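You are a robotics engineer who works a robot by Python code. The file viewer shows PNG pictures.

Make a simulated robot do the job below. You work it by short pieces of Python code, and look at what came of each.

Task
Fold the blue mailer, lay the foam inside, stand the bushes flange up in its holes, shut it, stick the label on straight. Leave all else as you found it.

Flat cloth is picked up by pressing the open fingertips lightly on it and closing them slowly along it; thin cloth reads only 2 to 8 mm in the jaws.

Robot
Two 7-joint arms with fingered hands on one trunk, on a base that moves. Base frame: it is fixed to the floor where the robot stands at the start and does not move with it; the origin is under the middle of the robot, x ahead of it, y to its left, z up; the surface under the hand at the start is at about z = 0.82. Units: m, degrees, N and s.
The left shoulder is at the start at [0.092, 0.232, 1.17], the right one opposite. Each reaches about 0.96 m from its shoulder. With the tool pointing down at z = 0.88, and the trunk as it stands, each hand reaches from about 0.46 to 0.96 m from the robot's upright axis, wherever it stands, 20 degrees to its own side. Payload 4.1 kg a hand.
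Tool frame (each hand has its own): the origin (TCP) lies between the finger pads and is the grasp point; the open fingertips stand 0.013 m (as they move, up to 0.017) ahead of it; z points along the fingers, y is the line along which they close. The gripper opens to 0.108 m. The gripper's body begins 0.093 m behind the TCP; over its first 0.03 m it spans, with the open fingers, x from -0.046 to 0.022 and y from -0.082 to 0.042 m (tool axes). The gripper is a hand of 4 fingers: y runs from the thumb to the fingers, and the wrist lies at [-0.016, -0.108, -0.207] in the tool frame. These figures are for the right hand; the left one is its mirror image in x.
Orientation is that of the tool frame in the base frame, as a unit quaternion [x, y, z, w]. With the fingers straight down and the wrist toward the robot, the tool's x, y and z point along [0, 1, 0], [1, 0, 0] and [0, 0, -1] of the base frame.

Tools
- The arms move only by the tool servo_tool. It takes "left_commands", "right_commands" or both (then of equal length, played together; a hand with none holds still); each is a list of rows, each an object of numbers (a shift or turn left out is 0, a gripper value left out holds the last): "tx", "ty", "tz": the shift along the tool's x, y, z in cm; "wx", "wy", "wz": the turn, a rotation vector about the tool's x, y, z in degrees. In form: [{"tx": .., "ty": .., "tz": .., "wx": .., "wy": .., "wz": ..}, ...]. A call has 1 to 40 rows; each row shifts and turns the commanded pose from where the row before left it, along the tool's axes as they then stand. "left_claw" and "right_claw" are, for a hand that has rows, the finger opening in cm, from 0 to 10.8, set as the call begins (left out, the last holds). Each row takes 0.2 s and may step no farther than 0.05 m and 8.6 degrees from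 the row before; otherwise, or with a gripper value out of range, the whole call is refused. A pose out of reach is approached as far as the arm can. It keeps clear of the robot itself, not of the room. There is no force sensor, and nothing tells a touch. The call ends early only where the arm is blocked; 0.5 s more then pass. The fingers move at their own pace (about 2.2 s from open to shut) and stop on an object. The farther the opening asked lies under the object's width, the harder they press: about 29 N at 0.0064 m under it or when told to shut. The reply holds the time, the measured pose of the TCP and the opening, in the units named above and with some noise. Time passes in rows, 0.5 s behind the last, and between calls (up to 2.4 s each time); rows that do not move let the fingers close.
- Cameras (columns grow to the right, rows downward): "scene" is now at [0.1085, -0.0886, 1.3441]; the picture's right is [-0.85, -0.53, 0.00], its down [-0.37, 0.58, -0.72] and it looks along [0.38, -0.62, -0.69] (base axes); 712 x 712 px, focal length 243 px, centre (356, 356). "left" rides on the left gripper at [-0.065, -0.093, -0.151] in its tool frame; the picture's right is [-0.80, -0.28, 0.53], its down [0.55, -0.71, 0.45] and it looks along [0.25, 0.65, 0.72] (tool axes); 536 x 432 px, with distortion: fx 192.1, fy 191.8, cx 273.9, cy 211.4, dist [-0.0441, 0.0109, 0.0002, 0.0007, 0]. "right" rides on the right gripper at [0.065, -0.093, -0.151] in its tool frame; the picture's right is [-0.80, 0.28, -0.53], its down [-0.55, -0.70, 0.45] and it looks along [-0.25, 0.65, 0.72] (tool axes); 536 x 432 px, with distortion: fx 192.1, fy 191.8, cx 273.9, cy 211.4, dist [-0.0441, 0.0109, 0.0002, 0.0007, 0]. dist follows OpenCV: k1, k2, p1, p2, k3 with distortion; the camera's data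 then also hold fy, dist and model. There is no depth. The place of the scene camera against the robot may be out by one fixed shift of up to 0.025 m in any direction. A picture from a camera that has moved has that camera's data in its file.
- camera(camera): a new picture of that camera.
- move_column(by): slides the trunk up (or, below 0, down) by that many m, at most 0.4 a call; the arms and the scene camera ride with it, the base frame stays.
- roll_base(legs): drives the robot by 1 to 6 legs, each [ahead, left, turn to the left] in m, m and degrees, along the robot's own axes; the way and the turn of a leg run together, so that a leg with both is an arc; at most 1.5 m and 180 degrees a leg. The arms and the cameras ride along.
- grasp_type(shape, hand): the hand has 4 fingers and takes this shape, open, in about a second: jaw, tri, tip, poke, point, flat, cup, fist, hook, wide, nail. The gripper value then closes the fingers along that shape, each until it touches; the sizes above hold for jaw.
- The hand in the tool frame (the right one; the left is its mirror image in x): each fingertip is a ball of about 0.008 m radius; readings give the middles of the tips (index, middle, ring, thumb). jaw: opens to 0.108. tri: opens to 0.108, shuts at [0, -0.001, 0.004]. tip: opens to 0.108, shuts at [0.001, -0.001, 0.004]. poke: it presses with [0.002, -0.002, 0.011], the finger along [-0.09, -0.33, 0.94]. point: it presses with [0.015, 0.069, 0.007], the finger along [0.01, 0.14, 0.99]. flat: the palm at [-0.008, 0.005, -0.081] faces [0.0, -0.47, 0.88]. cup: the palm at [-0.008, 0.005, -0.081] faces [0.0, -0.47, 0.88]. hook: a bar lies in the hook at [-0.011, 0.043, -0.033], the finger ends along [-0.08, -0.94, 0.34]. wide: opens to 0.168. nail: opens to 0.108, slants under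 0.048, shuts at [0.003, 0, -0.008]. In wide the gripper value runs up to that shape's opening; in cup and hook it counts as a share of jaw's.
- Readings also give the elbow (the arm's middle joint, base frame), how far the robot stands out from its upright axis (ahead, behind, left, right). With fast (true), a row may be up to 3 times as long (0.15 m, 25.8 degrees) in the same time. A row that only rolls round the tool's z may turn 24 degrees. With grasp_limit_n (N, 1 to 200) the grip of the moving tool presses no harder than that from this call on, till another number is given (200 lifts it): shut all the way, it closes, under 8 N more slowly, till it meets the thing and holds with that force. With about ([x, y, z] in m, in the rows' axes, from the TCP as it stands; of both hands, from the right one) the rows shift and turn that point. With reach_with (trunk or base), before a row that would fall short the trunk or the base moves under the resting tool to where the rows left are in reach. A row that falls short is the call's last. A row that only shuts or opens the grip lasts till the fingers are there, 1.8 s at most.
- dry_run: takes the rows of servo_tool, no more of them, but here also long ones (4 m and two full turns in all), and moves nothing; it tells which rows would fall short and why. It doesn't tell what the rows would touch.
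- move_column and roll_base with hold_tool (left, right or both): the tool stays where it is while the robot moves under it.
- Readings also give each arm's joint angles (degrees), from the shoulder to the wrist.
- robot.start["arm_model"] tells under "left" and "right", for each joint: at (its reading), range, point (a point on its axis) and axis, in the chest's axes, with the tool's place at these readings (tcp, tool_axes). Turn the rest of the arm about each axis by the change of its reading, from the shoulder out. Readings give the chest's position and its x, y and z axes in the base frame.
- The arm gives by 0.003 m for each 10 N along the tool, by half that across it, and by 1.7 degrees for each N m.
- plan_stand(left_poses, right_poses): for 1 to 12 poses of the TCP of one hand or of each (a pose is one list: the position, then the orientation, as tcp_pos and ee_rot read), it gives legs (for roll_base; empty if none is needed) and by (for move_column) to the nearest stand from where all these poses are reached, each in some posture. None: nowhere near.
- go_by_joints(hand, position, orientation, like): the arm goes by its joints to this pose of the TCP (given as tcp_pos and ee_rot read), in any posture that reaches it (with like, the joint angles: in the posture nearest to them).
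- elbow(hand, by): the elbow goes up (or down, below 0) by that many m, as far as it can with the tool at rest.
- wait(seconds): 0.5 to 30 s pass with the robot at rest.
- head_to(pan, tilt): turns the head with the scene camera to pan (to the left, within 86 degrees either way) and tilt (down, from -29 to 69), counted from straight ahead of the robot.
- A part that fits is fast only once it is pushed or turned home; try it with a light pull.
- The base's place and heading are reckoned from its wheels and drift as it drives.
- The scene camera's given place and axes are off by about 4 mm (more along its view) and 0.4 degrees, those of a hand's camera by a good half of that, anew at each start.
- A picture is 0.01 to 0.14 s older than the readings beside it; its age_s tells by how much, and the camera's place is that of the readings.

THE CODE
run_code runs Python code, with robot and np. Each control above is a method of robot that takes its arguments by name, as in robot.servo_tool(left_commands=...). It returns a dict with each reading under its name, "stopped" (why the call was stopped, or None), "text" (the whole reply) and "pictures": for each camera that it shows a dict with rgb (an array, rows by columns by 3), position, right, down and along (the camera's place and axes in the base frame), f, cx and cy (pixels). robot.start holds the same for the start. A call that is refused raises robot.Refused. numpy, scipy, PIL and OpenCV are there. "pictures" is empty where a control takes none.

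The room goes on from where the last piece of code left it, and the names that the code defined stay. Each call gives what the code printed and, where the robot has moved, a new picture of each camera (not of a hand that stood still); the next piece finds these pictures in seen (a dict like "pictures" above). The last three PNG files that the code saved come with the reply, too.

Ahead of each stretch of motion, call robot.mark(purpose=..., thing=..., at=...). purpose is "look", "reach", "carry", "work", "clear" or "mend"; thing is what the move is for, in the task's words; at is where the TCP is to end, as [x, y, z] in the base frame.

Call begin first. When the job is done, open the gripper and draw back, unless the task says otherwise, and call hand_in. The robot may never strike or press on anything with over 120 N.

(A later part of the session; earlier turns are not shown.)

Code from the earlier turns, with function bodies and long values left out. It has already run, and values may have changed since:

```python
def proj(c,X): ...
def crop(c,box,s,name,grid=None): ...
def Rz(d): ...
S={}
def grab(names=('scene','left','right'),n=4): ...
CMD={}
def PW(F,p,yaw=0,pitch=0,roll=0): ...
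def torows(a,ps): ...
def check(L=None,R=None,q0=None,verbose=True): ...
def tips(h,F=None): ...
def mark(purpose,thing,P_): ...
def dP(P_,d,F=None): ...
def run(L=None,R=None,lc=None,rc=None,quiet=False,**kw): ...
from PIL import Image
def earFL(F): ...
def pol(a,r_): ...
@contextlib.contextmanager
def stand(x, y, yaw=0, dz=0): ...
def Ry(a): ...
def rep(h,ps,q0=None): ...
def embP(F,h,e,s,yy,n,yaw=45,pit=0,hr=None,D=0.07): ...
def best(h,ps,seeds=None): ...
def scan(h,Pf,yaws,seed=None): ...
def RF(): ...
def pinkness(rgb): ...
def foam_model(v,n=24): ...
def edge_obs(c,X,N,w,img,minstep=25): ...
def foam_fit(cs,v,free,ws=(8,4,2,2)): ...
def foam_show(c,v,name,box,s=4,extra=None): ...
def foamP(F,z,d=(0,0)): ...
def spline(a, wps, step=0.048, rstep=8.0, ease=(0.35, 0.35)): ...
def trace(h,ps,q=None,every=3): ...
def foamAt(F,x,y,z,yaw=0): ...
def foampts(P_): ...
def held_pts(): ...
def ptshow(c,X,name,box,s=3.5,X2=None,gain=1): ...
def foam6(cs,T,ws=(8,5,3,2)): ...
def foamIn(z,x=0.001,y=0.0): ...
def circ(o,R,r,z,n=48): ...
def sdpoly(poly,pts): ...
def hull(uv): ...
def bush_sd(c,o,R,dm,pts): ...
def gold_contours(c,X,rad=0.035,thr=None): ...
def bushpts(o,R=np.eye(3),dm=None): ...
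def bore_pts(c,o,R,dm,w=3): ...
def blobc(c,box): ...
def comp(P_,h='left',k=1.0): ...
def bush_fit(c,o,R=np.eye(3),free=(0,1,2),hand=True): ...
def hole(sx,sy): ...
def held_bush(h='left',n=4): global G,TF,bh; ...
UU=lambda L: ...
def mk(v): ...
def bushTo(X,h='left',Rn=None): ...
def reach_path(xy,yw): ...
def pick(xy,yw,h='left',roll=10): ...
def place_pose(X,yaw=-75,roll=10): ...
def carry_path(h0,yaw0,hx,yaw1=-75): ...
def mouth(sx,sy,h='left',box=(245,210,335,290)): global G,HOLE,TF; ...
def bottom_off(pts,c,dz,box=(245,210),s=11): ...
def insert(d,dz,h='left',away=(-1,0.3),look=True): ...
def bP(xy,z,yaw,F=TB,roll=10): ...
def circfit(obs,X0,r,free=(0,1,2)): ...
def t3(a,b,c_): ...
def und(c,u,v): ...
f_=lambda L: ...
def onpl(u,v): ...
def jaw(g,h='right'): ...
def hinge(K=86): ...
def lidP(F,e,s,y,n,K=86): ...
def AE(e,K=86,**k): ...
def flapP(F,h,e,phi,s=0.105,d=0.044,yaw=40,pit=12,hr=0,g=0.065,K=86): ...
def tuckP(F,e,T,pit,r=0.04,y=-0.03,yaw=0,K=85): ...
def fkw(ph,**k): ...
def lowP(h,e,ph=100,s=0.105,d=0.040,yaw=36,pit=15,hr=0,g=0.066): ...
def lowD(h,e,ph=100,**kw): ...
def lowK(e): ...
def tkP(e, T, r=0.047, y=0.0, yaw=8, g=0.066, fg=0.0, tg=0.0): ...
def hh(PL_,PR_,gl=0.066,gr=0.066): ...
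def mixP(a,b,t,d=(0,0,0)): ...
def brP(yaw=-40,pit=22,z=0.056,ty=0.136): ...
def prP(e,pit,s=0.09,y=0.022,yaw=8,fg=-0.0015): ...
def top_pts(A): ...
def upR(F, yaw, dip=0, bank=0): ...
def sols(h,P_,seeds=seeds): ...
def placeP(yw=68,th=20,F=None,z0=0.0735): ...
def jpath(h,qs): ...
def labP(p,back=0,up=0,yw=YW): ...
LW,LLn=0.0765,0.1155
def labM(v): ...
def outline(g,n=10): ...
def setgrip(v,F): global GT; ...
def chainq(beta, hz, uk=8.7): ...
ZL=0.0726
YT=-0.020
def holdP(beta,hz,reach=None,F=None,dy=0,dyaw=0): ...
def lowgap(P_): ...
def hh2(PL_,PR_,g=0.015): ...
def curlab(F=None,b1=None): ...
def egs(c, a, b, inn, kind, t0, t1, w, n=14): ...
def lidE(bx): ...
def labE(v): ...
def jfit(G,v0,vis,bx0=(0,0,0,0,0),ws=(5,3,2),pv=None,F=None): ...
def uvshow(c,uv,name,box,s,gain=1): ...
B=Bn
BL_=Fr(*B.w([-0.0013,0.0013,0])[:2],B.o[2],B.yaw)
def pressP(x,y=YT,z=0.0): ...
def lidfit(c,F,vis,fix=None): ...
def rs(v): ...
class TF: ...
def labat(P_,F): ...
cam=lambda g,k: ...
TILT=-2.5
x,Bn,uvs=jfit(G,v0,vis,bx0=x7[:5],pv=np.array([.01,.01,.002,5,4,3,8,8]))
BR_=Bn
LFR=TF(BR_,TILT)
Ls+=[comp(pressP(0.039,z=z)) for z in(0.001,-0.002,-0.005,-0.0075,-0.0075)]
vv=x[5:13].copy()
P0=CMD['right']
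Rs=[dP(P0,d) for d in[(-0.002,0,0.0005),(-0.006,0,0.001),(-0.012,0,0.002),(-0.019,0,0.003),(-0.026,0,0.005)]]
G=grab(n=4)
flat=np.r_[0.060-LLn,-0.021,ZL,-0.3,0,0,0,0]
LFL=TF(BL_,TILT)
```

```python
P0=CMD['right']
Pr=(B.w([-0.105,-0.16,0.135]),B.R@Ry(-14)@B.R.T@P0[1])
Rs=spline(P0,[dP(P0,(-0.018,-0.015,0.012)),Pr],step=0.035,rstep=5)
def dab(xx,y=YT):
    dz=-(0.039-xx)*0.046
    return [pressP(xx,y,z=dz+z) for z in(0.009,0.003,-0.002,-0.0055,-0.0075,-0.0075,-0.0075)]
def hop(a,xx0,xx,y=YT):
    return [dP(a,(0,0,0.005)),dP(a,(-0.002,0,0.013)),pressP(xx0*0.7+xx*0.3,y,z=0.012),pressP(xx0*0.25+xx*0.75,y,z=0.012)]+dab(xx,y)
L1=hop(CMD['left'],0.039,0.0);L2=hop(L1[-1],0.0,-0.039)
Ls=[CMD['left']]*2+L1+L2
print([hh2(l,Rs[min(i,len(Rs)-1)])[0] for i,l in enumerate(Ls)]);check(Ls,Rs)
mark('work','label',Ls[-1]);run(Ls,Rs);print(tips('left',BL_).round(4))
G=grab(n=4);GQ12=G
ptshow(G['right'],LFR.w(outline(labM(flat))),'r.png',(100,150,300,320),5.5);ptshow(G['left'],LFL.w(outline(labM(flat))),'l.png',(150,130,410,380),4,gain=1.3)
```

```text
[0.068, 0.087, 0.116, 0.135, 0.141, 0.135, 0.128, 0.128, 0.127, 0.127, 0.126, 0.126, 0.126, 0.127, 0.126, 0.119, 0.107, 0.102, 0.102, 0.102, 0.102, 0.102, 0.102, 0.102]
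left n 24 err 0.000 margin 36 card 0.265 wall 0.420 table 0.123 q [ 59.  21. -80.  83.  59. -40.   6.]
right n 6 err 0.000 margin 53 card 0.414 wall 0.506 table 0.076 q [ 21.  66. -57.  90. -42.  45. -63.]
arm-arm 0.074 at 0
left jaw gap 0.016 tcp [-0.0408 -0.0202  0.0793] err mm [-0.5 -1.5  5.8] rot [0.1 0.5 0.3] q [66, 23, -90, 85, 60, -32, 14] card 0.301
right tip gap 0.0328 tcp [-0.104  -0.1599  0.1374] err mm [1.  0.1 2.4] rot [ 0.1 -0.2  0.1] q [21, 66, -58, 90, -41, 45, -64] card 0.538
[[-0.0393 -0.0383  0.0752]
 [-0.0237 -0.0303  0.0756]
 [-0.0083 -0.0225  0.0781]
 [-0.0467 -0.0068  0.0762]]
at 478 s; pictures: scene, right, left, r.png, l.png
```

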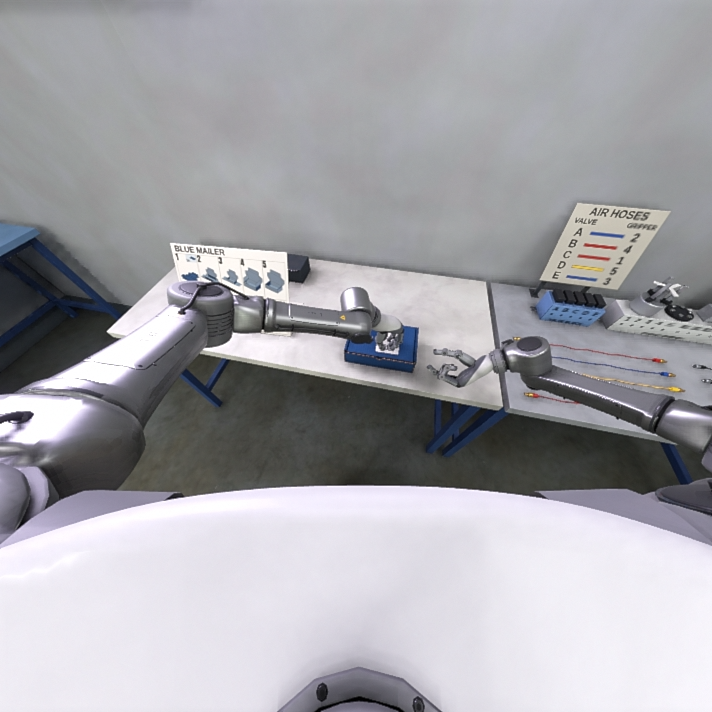

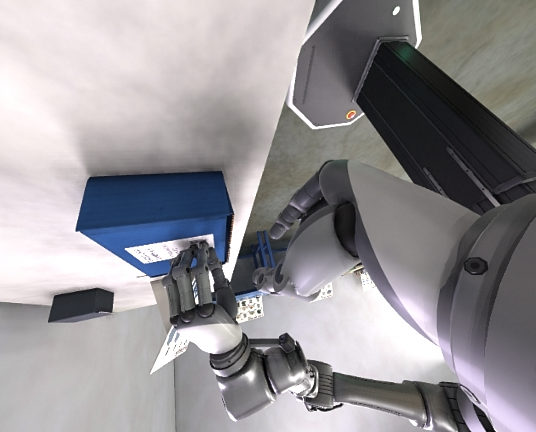

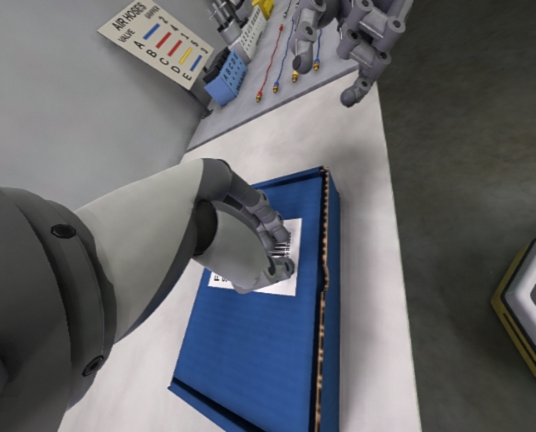

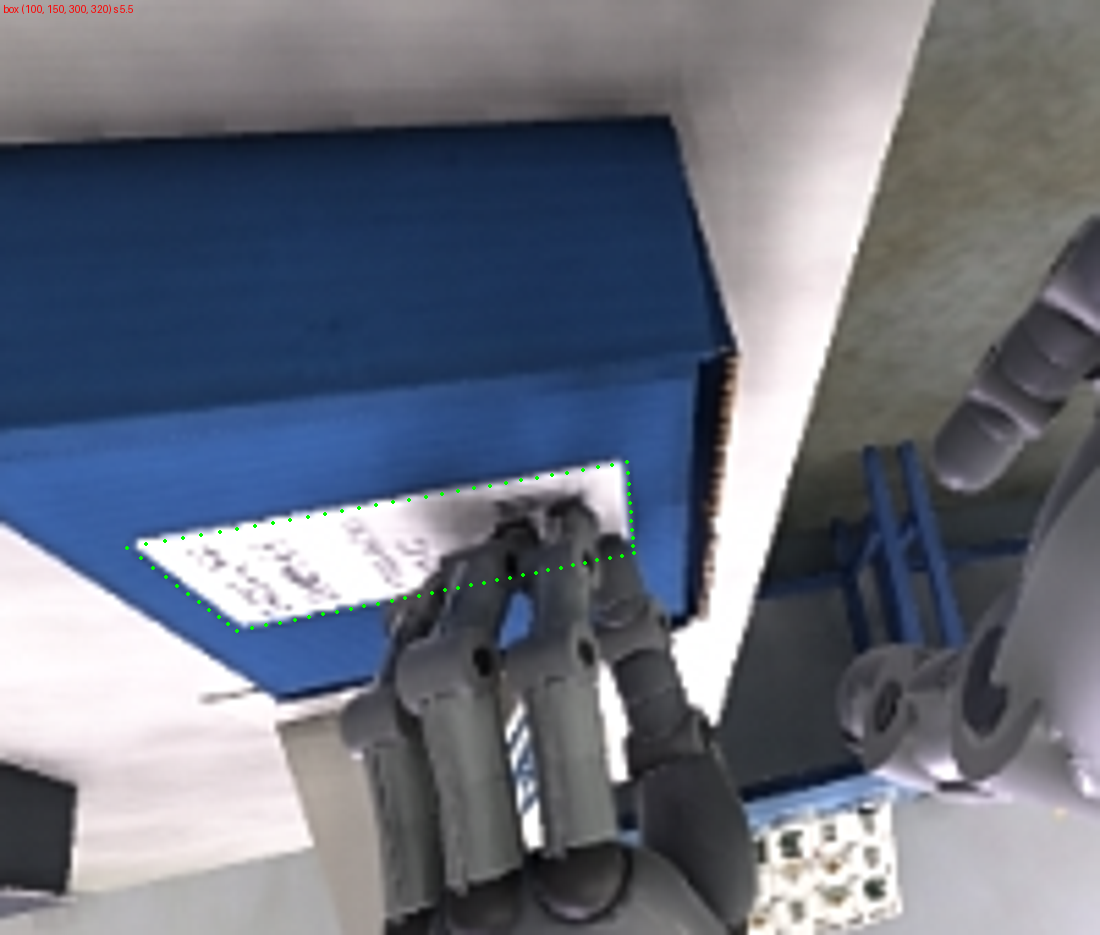

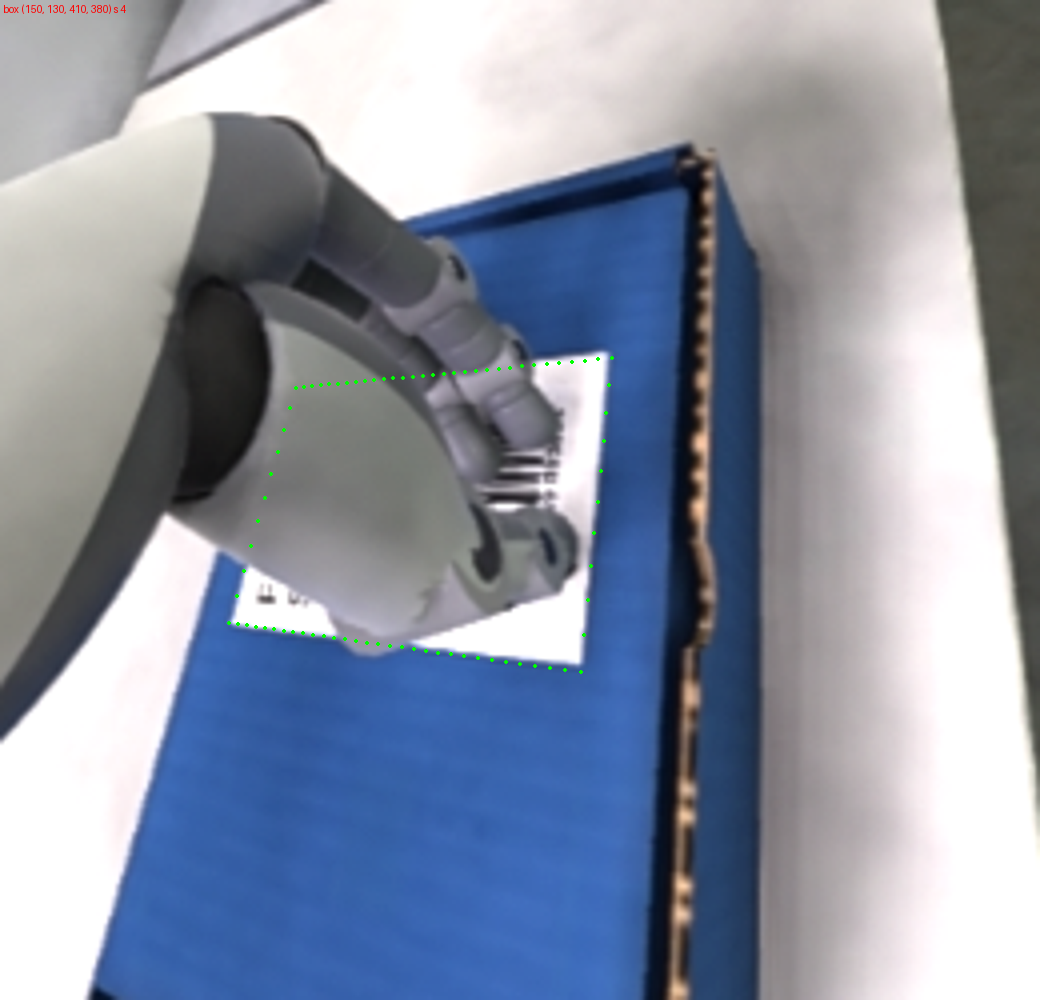

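```python
Lh2=dP(pressP(0.02),(0,0.05,0.045))
Ls=[dP(CMD['left'],(0,0,0.005)),dP(CMD['left'],(0,0,0.013))];Ls+=spline(Ls[-1],[dP(CMD['left'],(0.012,0.008,0.036)),Lh2],step=0.03,ease=(0.5,0.4))
mark('clear','label',Lh2);run(Ls,None)
G=grab(n=8);GQ13=G
v0=np.r_[0.0595-LLn,-0.021,ZL-0.0057,-0.3,-2.5,0,0,0]
vis={'right':dict(rear=(0.1,0.9),lb=(0.05,0.95),lf=(0.05,0.95),r2=(0.1,0.9),r1=(0.1,0.9),r0=(0.1,0.9),l2=(0.1,0.9),l1=(0.1,0.9),l0=(0.1,0.9),front=(0.6,0.95)),
     'left':dict(rear=(0.02,0.15),sL=(0.05,0.95),sR=(0.1,0.6),lf=(0.05,0.95),r2=(0.1,0.6),r1=(0.1,0.9),r0=(0.1,0.9),l0=(0.1,0.9),l1=(0.1,0.9),l2=(0.1,0.5))}
x,Bn,uvs=jfit(G,v0,vis,bx0=(0,0,0,-0.006,-0.0016),pv=np.array([.01,.01,.003,5,4,3,8,8]))
uvshow(G['right'],uvs['right'][:0],'r.png',(100,200,250,300),8,1.2);uvshow(G['left'],uvs['left'],'l.png',(220,110,470,410),3.6,1.3);crop(G['scene'],(335,305,425,380),12,'s.png')
```

```text
left jaw gap 0.0142 tcp [0.0174 0.0308 0.1294] err mm [-1.3 -0.5 -0.2] rot [0.1 0.2 0.2] q [73, 26, -88, 79, 81, -33, -3] card 0.249
right tip gap 0.0328 tcp [-0.1041 -0.1611  0.135 ] err mm [ 0.9 -1.1  0. ] rot [-0.  -0.3  0.3] q [21, 66, -58, 90, -41, 45, -64] card 0.539
{'r:rear': (14, 0.1), 'r:lb': (14, 0.1), 'r:lf': (14, 0.1), 'r:r2': (8, 0.0), 'r:r1': (8, -0.1), 'r:r0': (8, 0.0), 'r:l2': (8, -0.1), 'r:l1': (8, -0.0), 'r:l0': (8, -0.0), 'r:front': (14, 0.1), 'l:rear': (14, -0.1), 'l:sL': (14, -0.1), 'l:sR': (14, 0.1), 'l:lf': (14, -0.1), 'l:r2': (8, -0.1), 'l:r1': (8, -0.0), 'l:r0': (8, -0.1), 'l:l0': (8, -0.1), 'l:l1': (8, 0.0), 'l:l2': (8, -0.1)}
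box [ 0.0027  0.0021  0.1419 -0.0005 -0.0041] cam [-0.0034 -0.0004  0.0004  0.5509 -0.5065  0.0656] 
label yaw rel 0.52 angles [-2.1 -0.1  0.1  1.1] 
far [[0.0593, -0.0597, 0.0697], [0.0586, 0.0168, 0.0695]] near [[-0.0562, -0.0607, 0.0663], [-0.0569, 0.0158, 0.0661]]
at 480 s; pictures: scene, left, r.png, l.png, s.png
```

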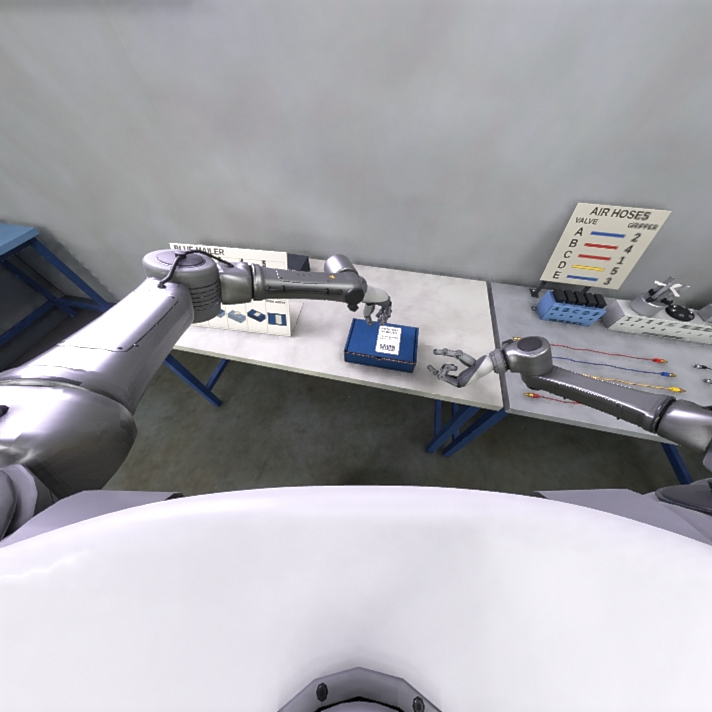

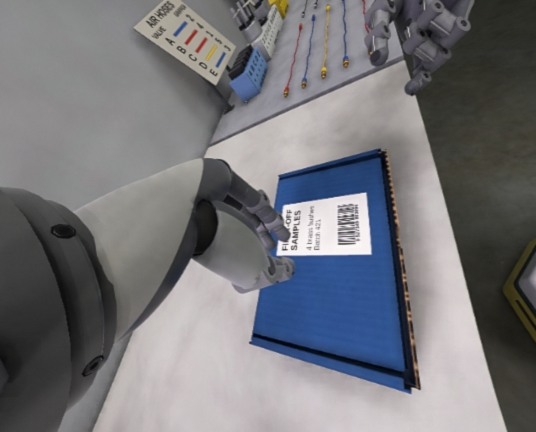

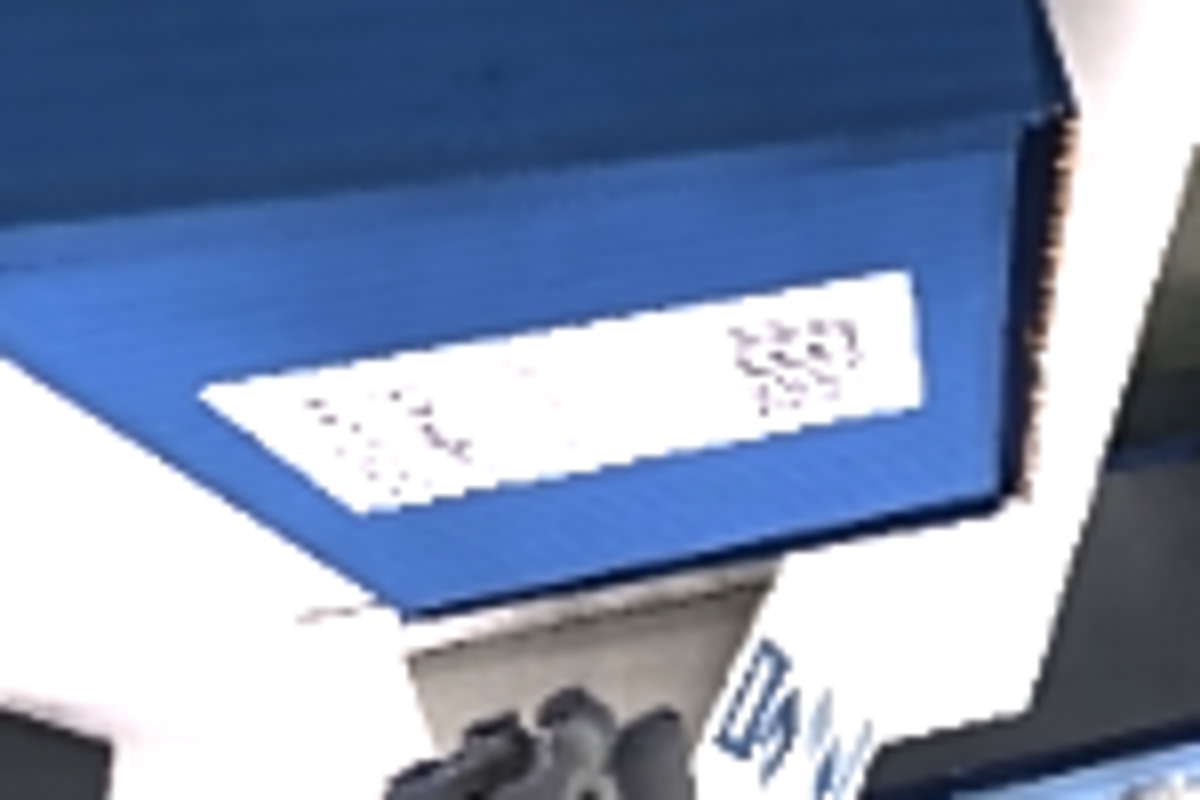

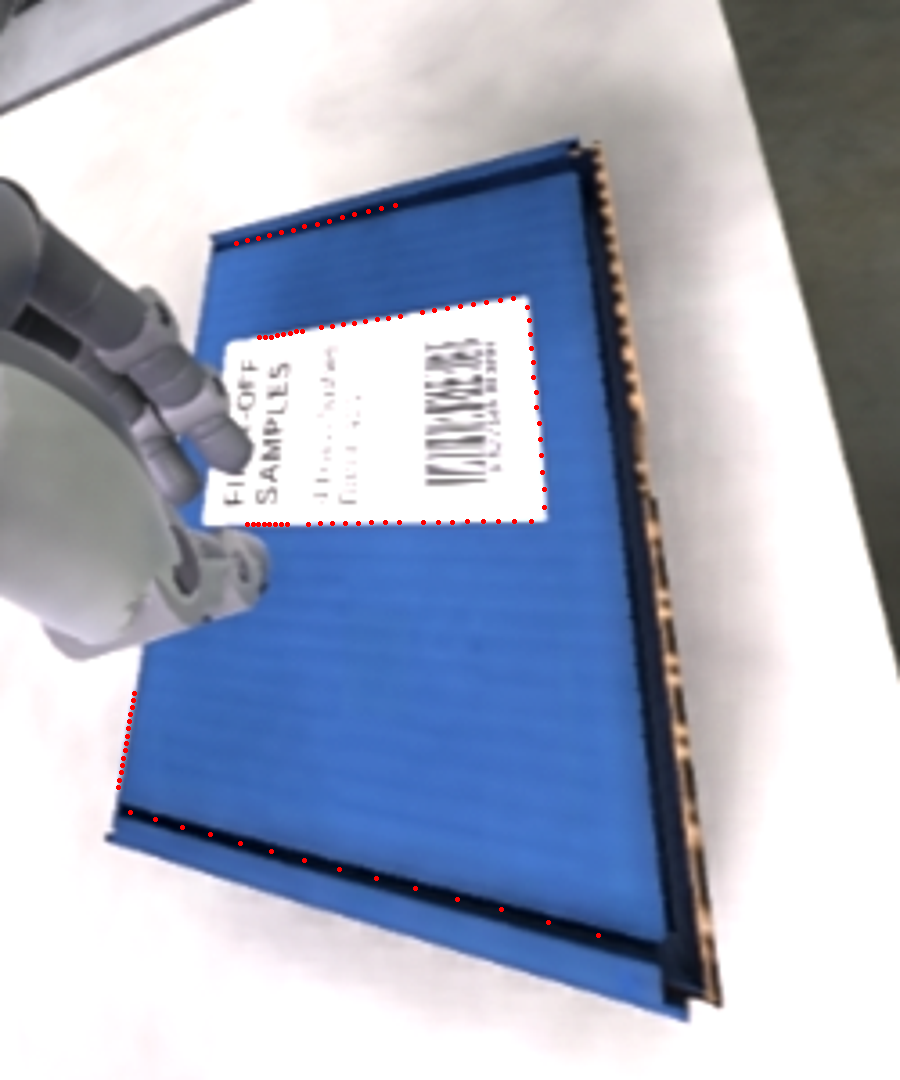

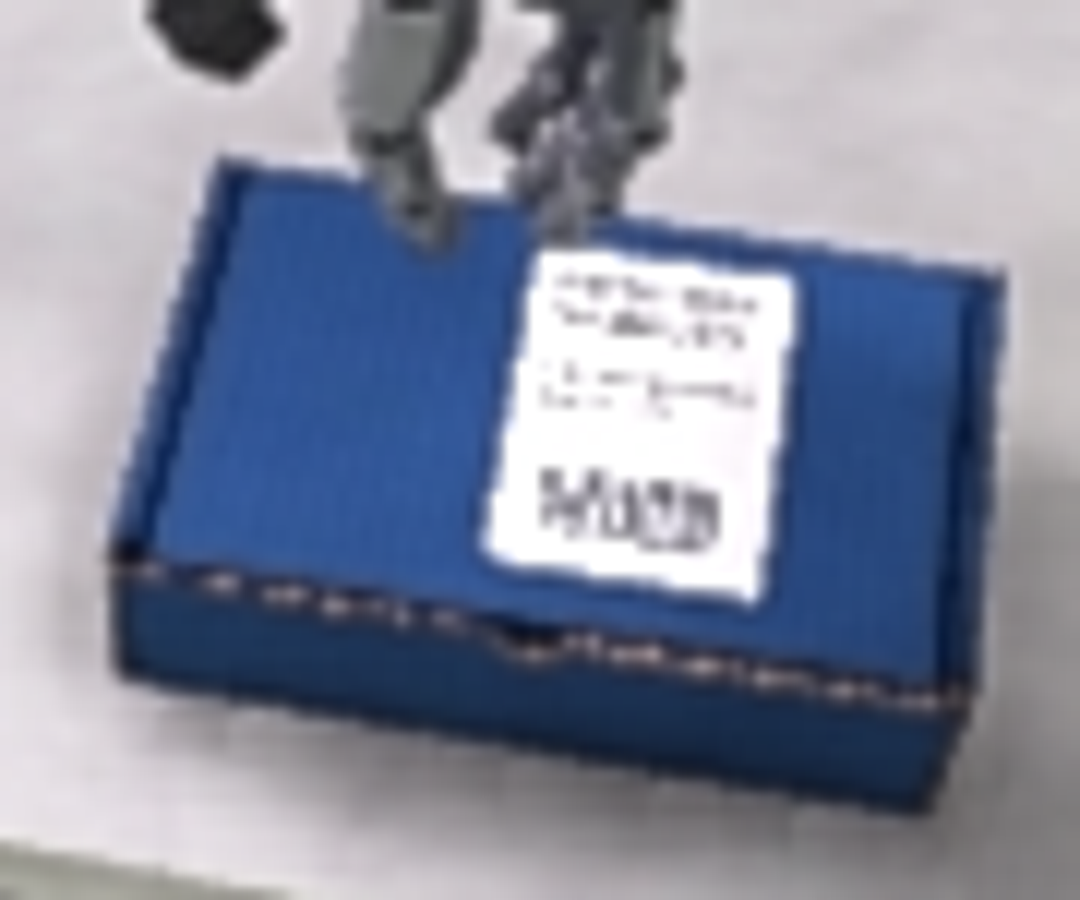

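```python
x13=x.copy()
Ls=spline(CMD['left'],[pressP(0.004,z=0.016),pressP(0.003,z=0.003)],step=0.025,ease=(0.4,0.25))+[pressP(0.003,z=-0.001),pressP(0.003,z=-0.0038)]
Ls+=[pressP(0.003-d,z=-0.0038-d*0.046) for d in(0.002,0.005,0.008,0.010)]
mark('work','label',Ls[-1]);run(Ls,None);print(tips('left',BL_).round(4),np.round(S['left_fingertips'],4))
G=grab(n=8);GQ14=G
a=GQ13['right']['rgb'][200:300,70:250];b=G['right']['rgb'][200:300,70:250]
Image.fromarray(np.vstack([a,b]).astype(np.uint8)).resize((180*6,200*6),Image.BICUBIC).save('r.png')
ptshow(G['left'],LFL.w(outline(labM(flat))),'l.png',(180,130,440,380),4,gain=1.3)
```

```text
left jaw gap 0.0163 tcp [-0.007  -0.0173  0.0812] err mm [1.3 1.4 0.9] rot [0.1 0.4 0.1] q [69, 20, -91, 77, 70, -30, 6] card 0.284
right tip gap 0.0328 tcp [-0.1044 -0.1613  0.1349] err mm [ 0.6 -1.3 -0.1] rot [ 0.1 -0.4  0.1] q [21, 66, -58, 90, -41, 45, -64] card 0.537
[[-0.0049 -0.0358  0.0772]
 [ 0.0105 -0.0267  0.0774]
 [ 0.0255 -0.0195  0.0799]
 [-0.014  -0.0039  0.078 ]] [[-0.008   0.0153  0.0039]
 [ 0.0099  0.0151  0.0038]
 [ 0.0266  0.0163  0.0014]
 [ 0.0001 -0.0169  0.0032]]
at 483 s; pictures: scene, left, r.png, l.png
```

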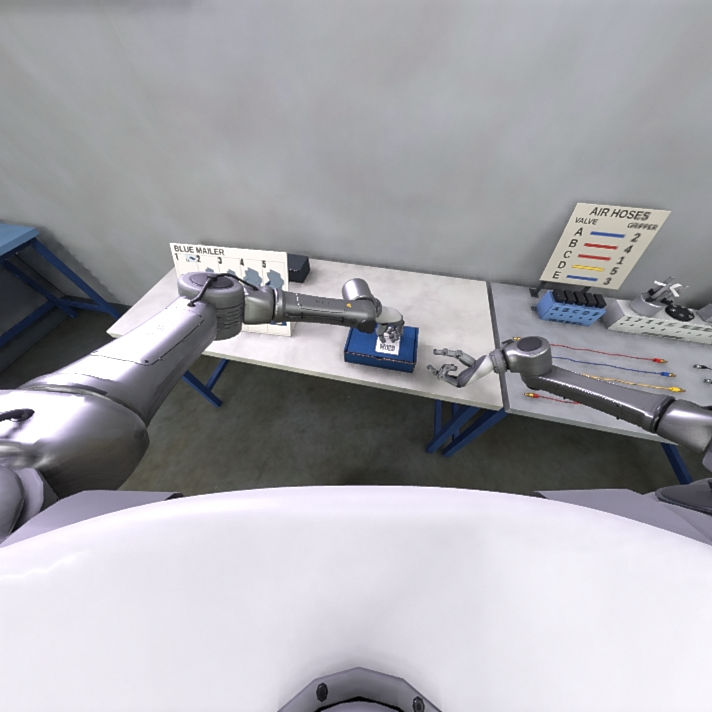

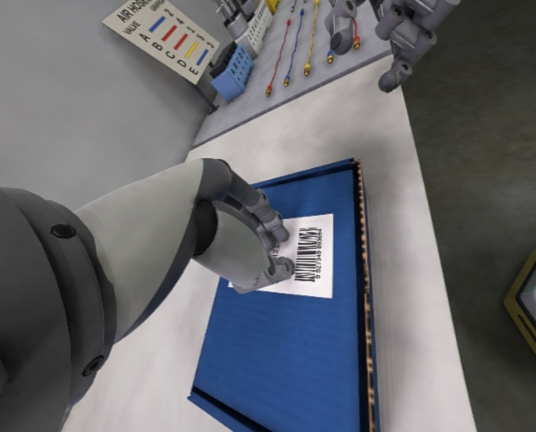

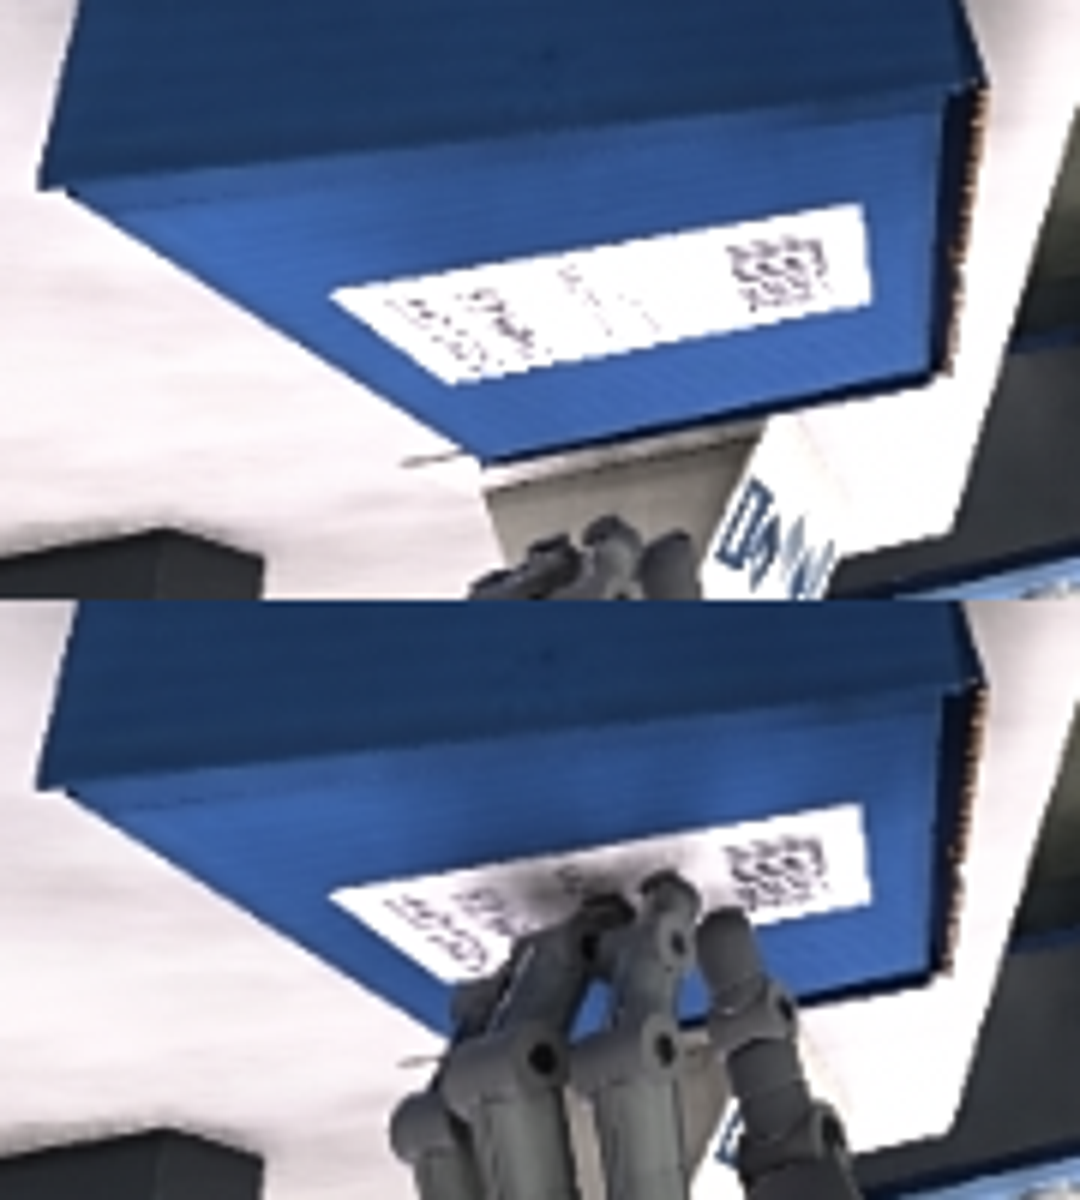

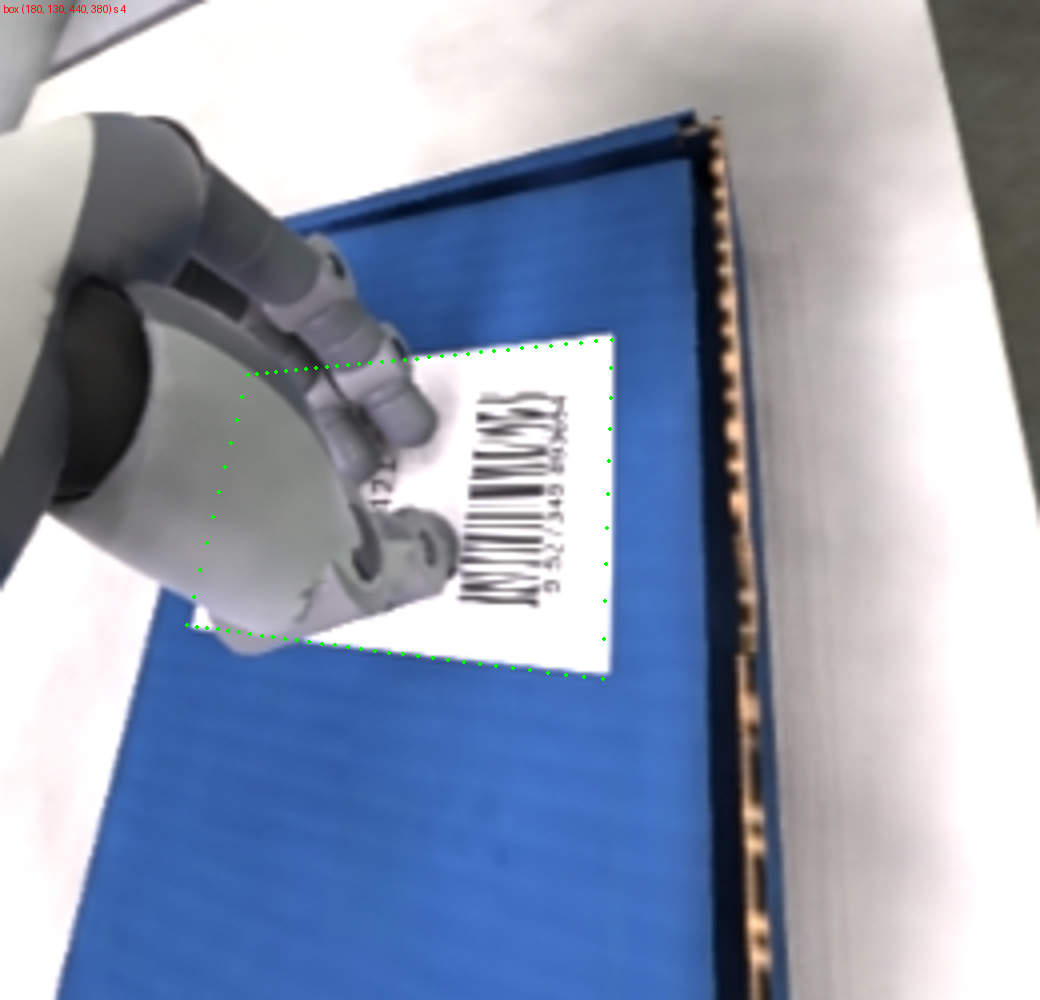

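```python
Lp=PW(B,[-0.09,0.21,0.21],-38,20)
Ls=[dP(CMD['left'],(0,0,0.006)),dP(CMD['left'],(0,0.001,0.02))];Ls+=spline(Ls[-1],[dP(CMD['left'],(-0.01,0.03,0.065)),Lp],step=0.04,rstep=6,ease=(0.55,0.35))
Rp=(B.w([-0.14,-0.24,0.21]),B.R@Ry(-22)@B.R.T@Rz(-12)@CMD['right'][1])
Rs=spline(CMD['right'],[Rp],step=0.025,rstep=4.5)
check(Ls,Rs);print(robot.dry_run(left_commands=torows(CMD['left'],Ls))['text'][:60],robot.dry_run(right_commands=torows(CMD['right'],Rs))['text'][:60])
```

```text
left n 11 err 0.000 margin 26 card 0.220 wall 0.468 table 0.136 q [ 42.  60. -65. 118.  31. -27.  37.]
right n 8 err 0.000 margin 34 card 0.543 wall 0.558 table 0.089 q [-11.  74. -30. 110. -35.  27. -86.]
arm-arm 0.132 at 0
every row is in reach
left fingertips at the last pose, as n every row is in reach
right fingertips at the last pose, as
at 483 s; pictures: scene
```

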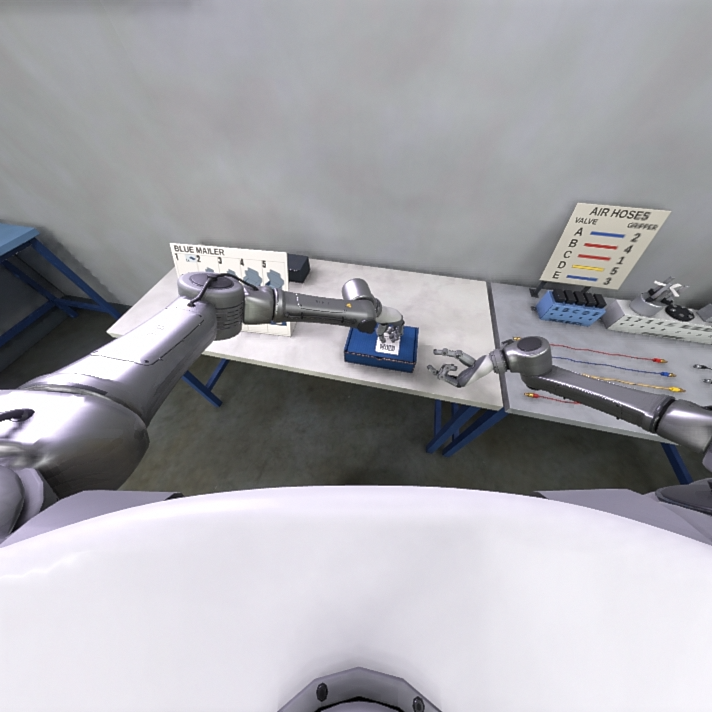

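```python
mark('clear','mailer',Lp);run(Ls,Rs,lc=9.0,rc=9.0)
G=grab(n=8);GEND=G
crop(dict(rgb=np.clip(G['left']['rgb']*1.3,0,255).astype(np.uint8)),(290,90,500,290),5.5,'l.png');crop(G['scene'],(150,220,520,400),3.5,'s.png')
uv=proj(G['right'],B.w(np.array([[x,y,z] for x in(-.09,.08) for y in(-.125,.125) for z in(0,.08)])));b=(int(max(0,uv[:,0].min()-8)),int(max(0,uv[:,1].min()-8)),int(min(536,uv[:,0].max()+8)),int(min(432,uv[:,1].max()+8)));crop(G['right'],b,round(1100/max(b[2]-b[0],b[3]-b[1]),1),'r.png')
```

```text
left jaw gap 0.0905 tcp [-0.0912  0.2093  0.2104] err mm [-1.2 -0.7  0.4] rot [ 0.1 -0.1  0.2] q [43, 61, -67, 118, 30, -26, 38] card 0.221
right tip gap 0.0924 tcp [-0.1391 -0.2403  0.21  ] err mm [ 0.9 -0.3  0. ] rot [-0.3  0.1 -0.1] q [-11, 74, -30, 109, -35, 27, -86] card 0.636
at 486 s; pictures: scene, right, left, l.png, s.png, r.png
```

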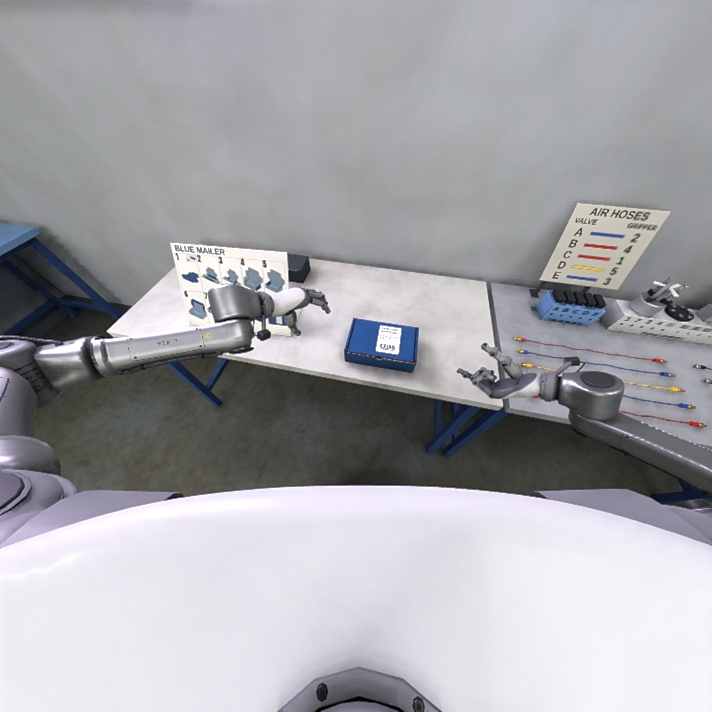

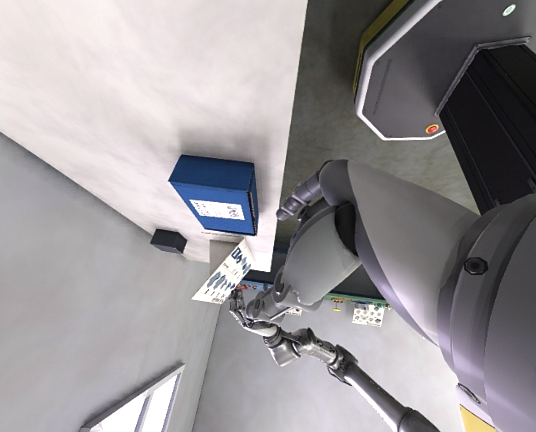

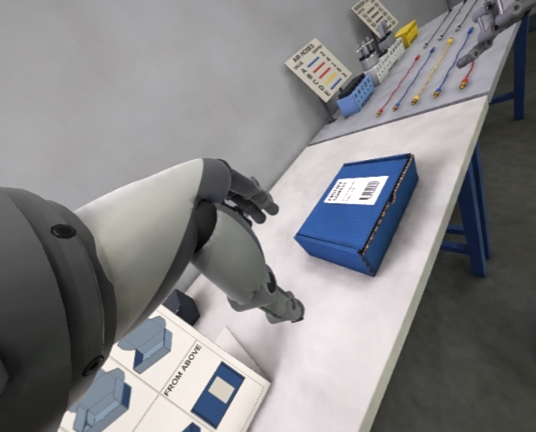

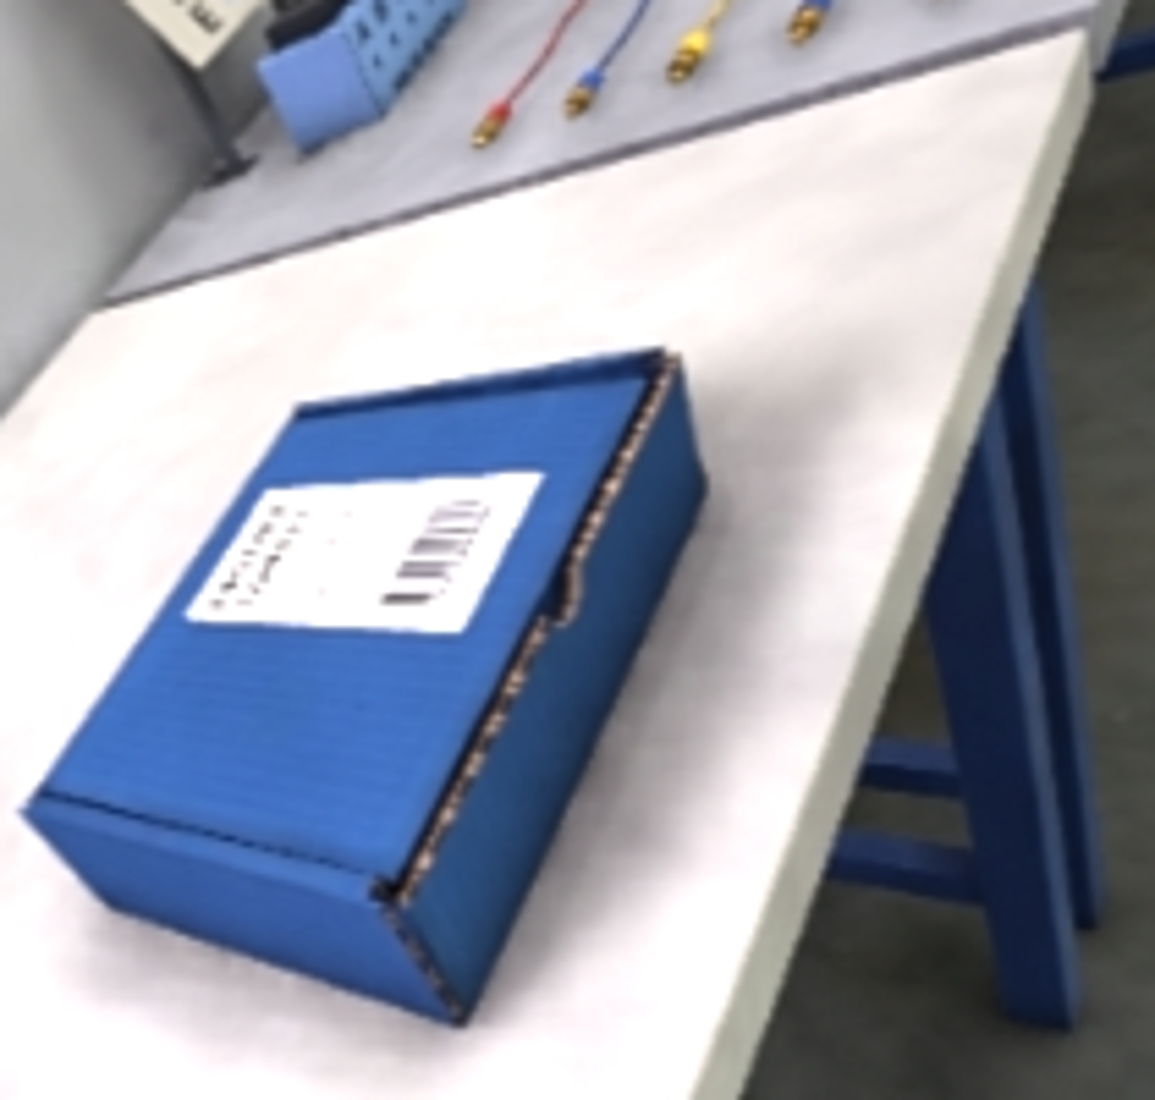

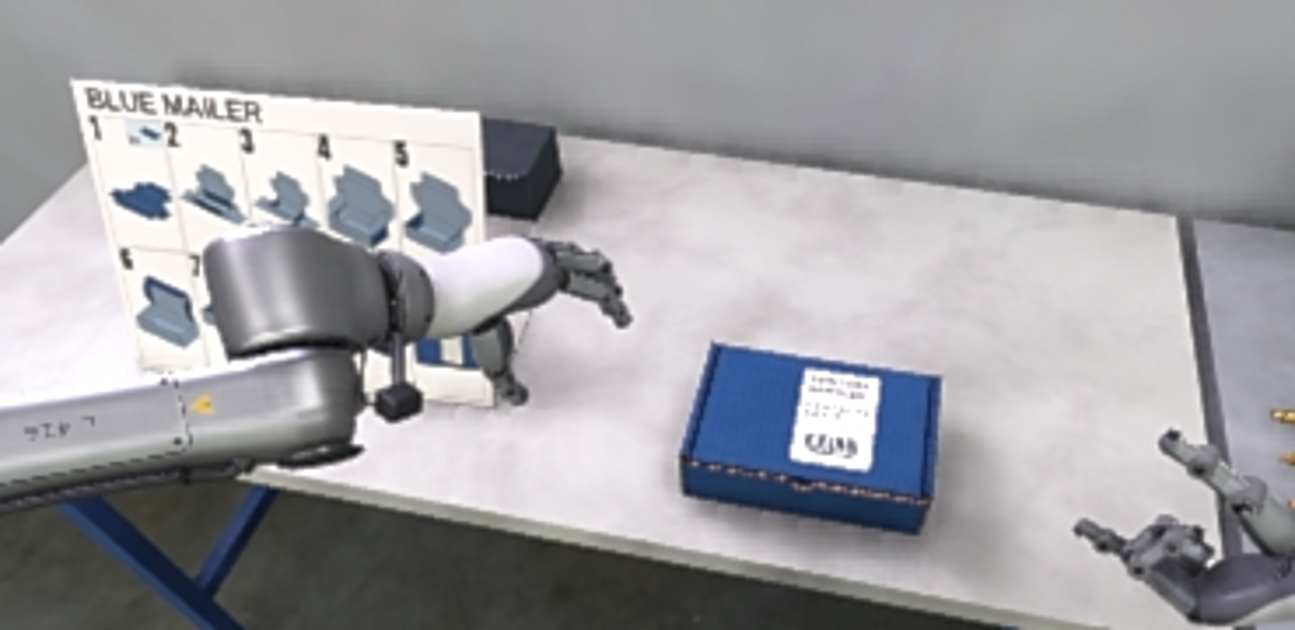

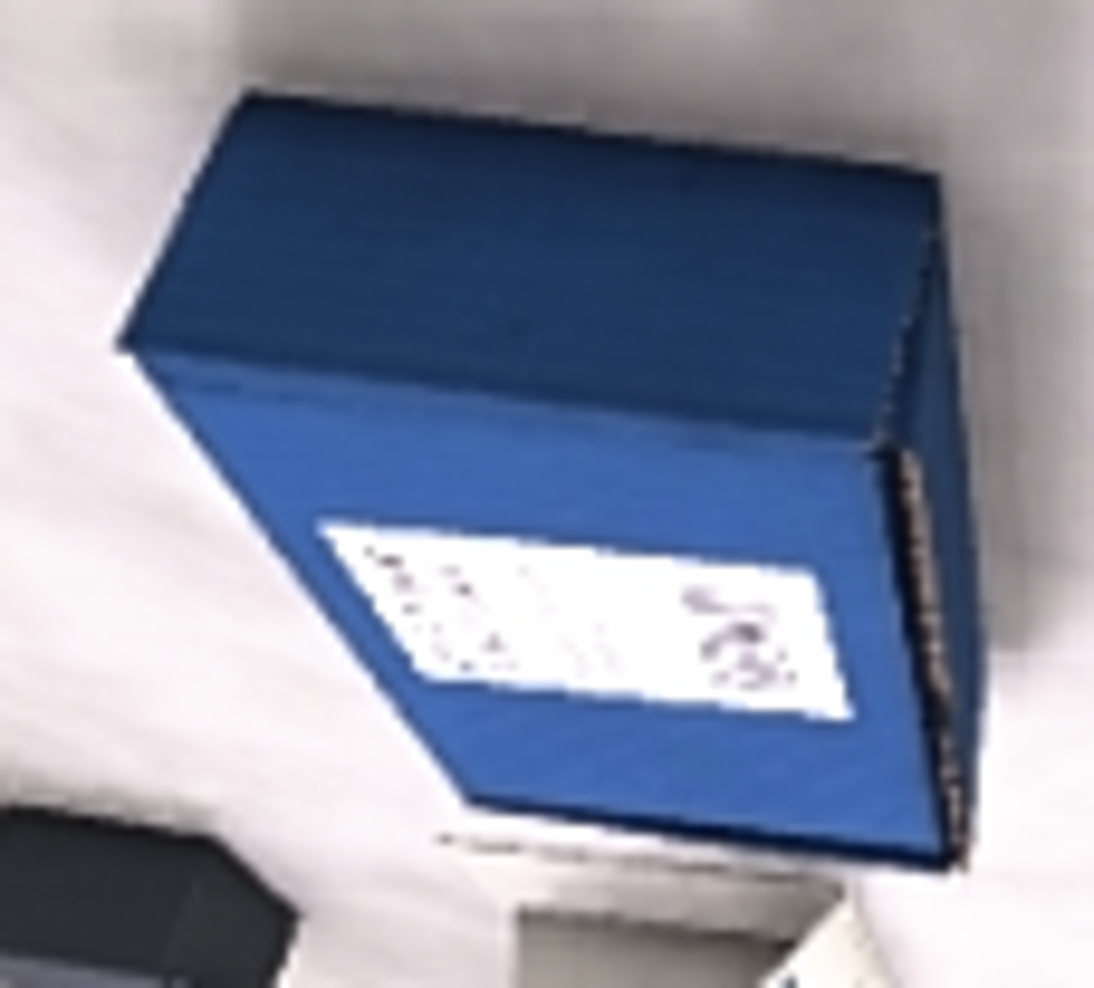

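Request:
hand_in()

```text
Handed in.
```

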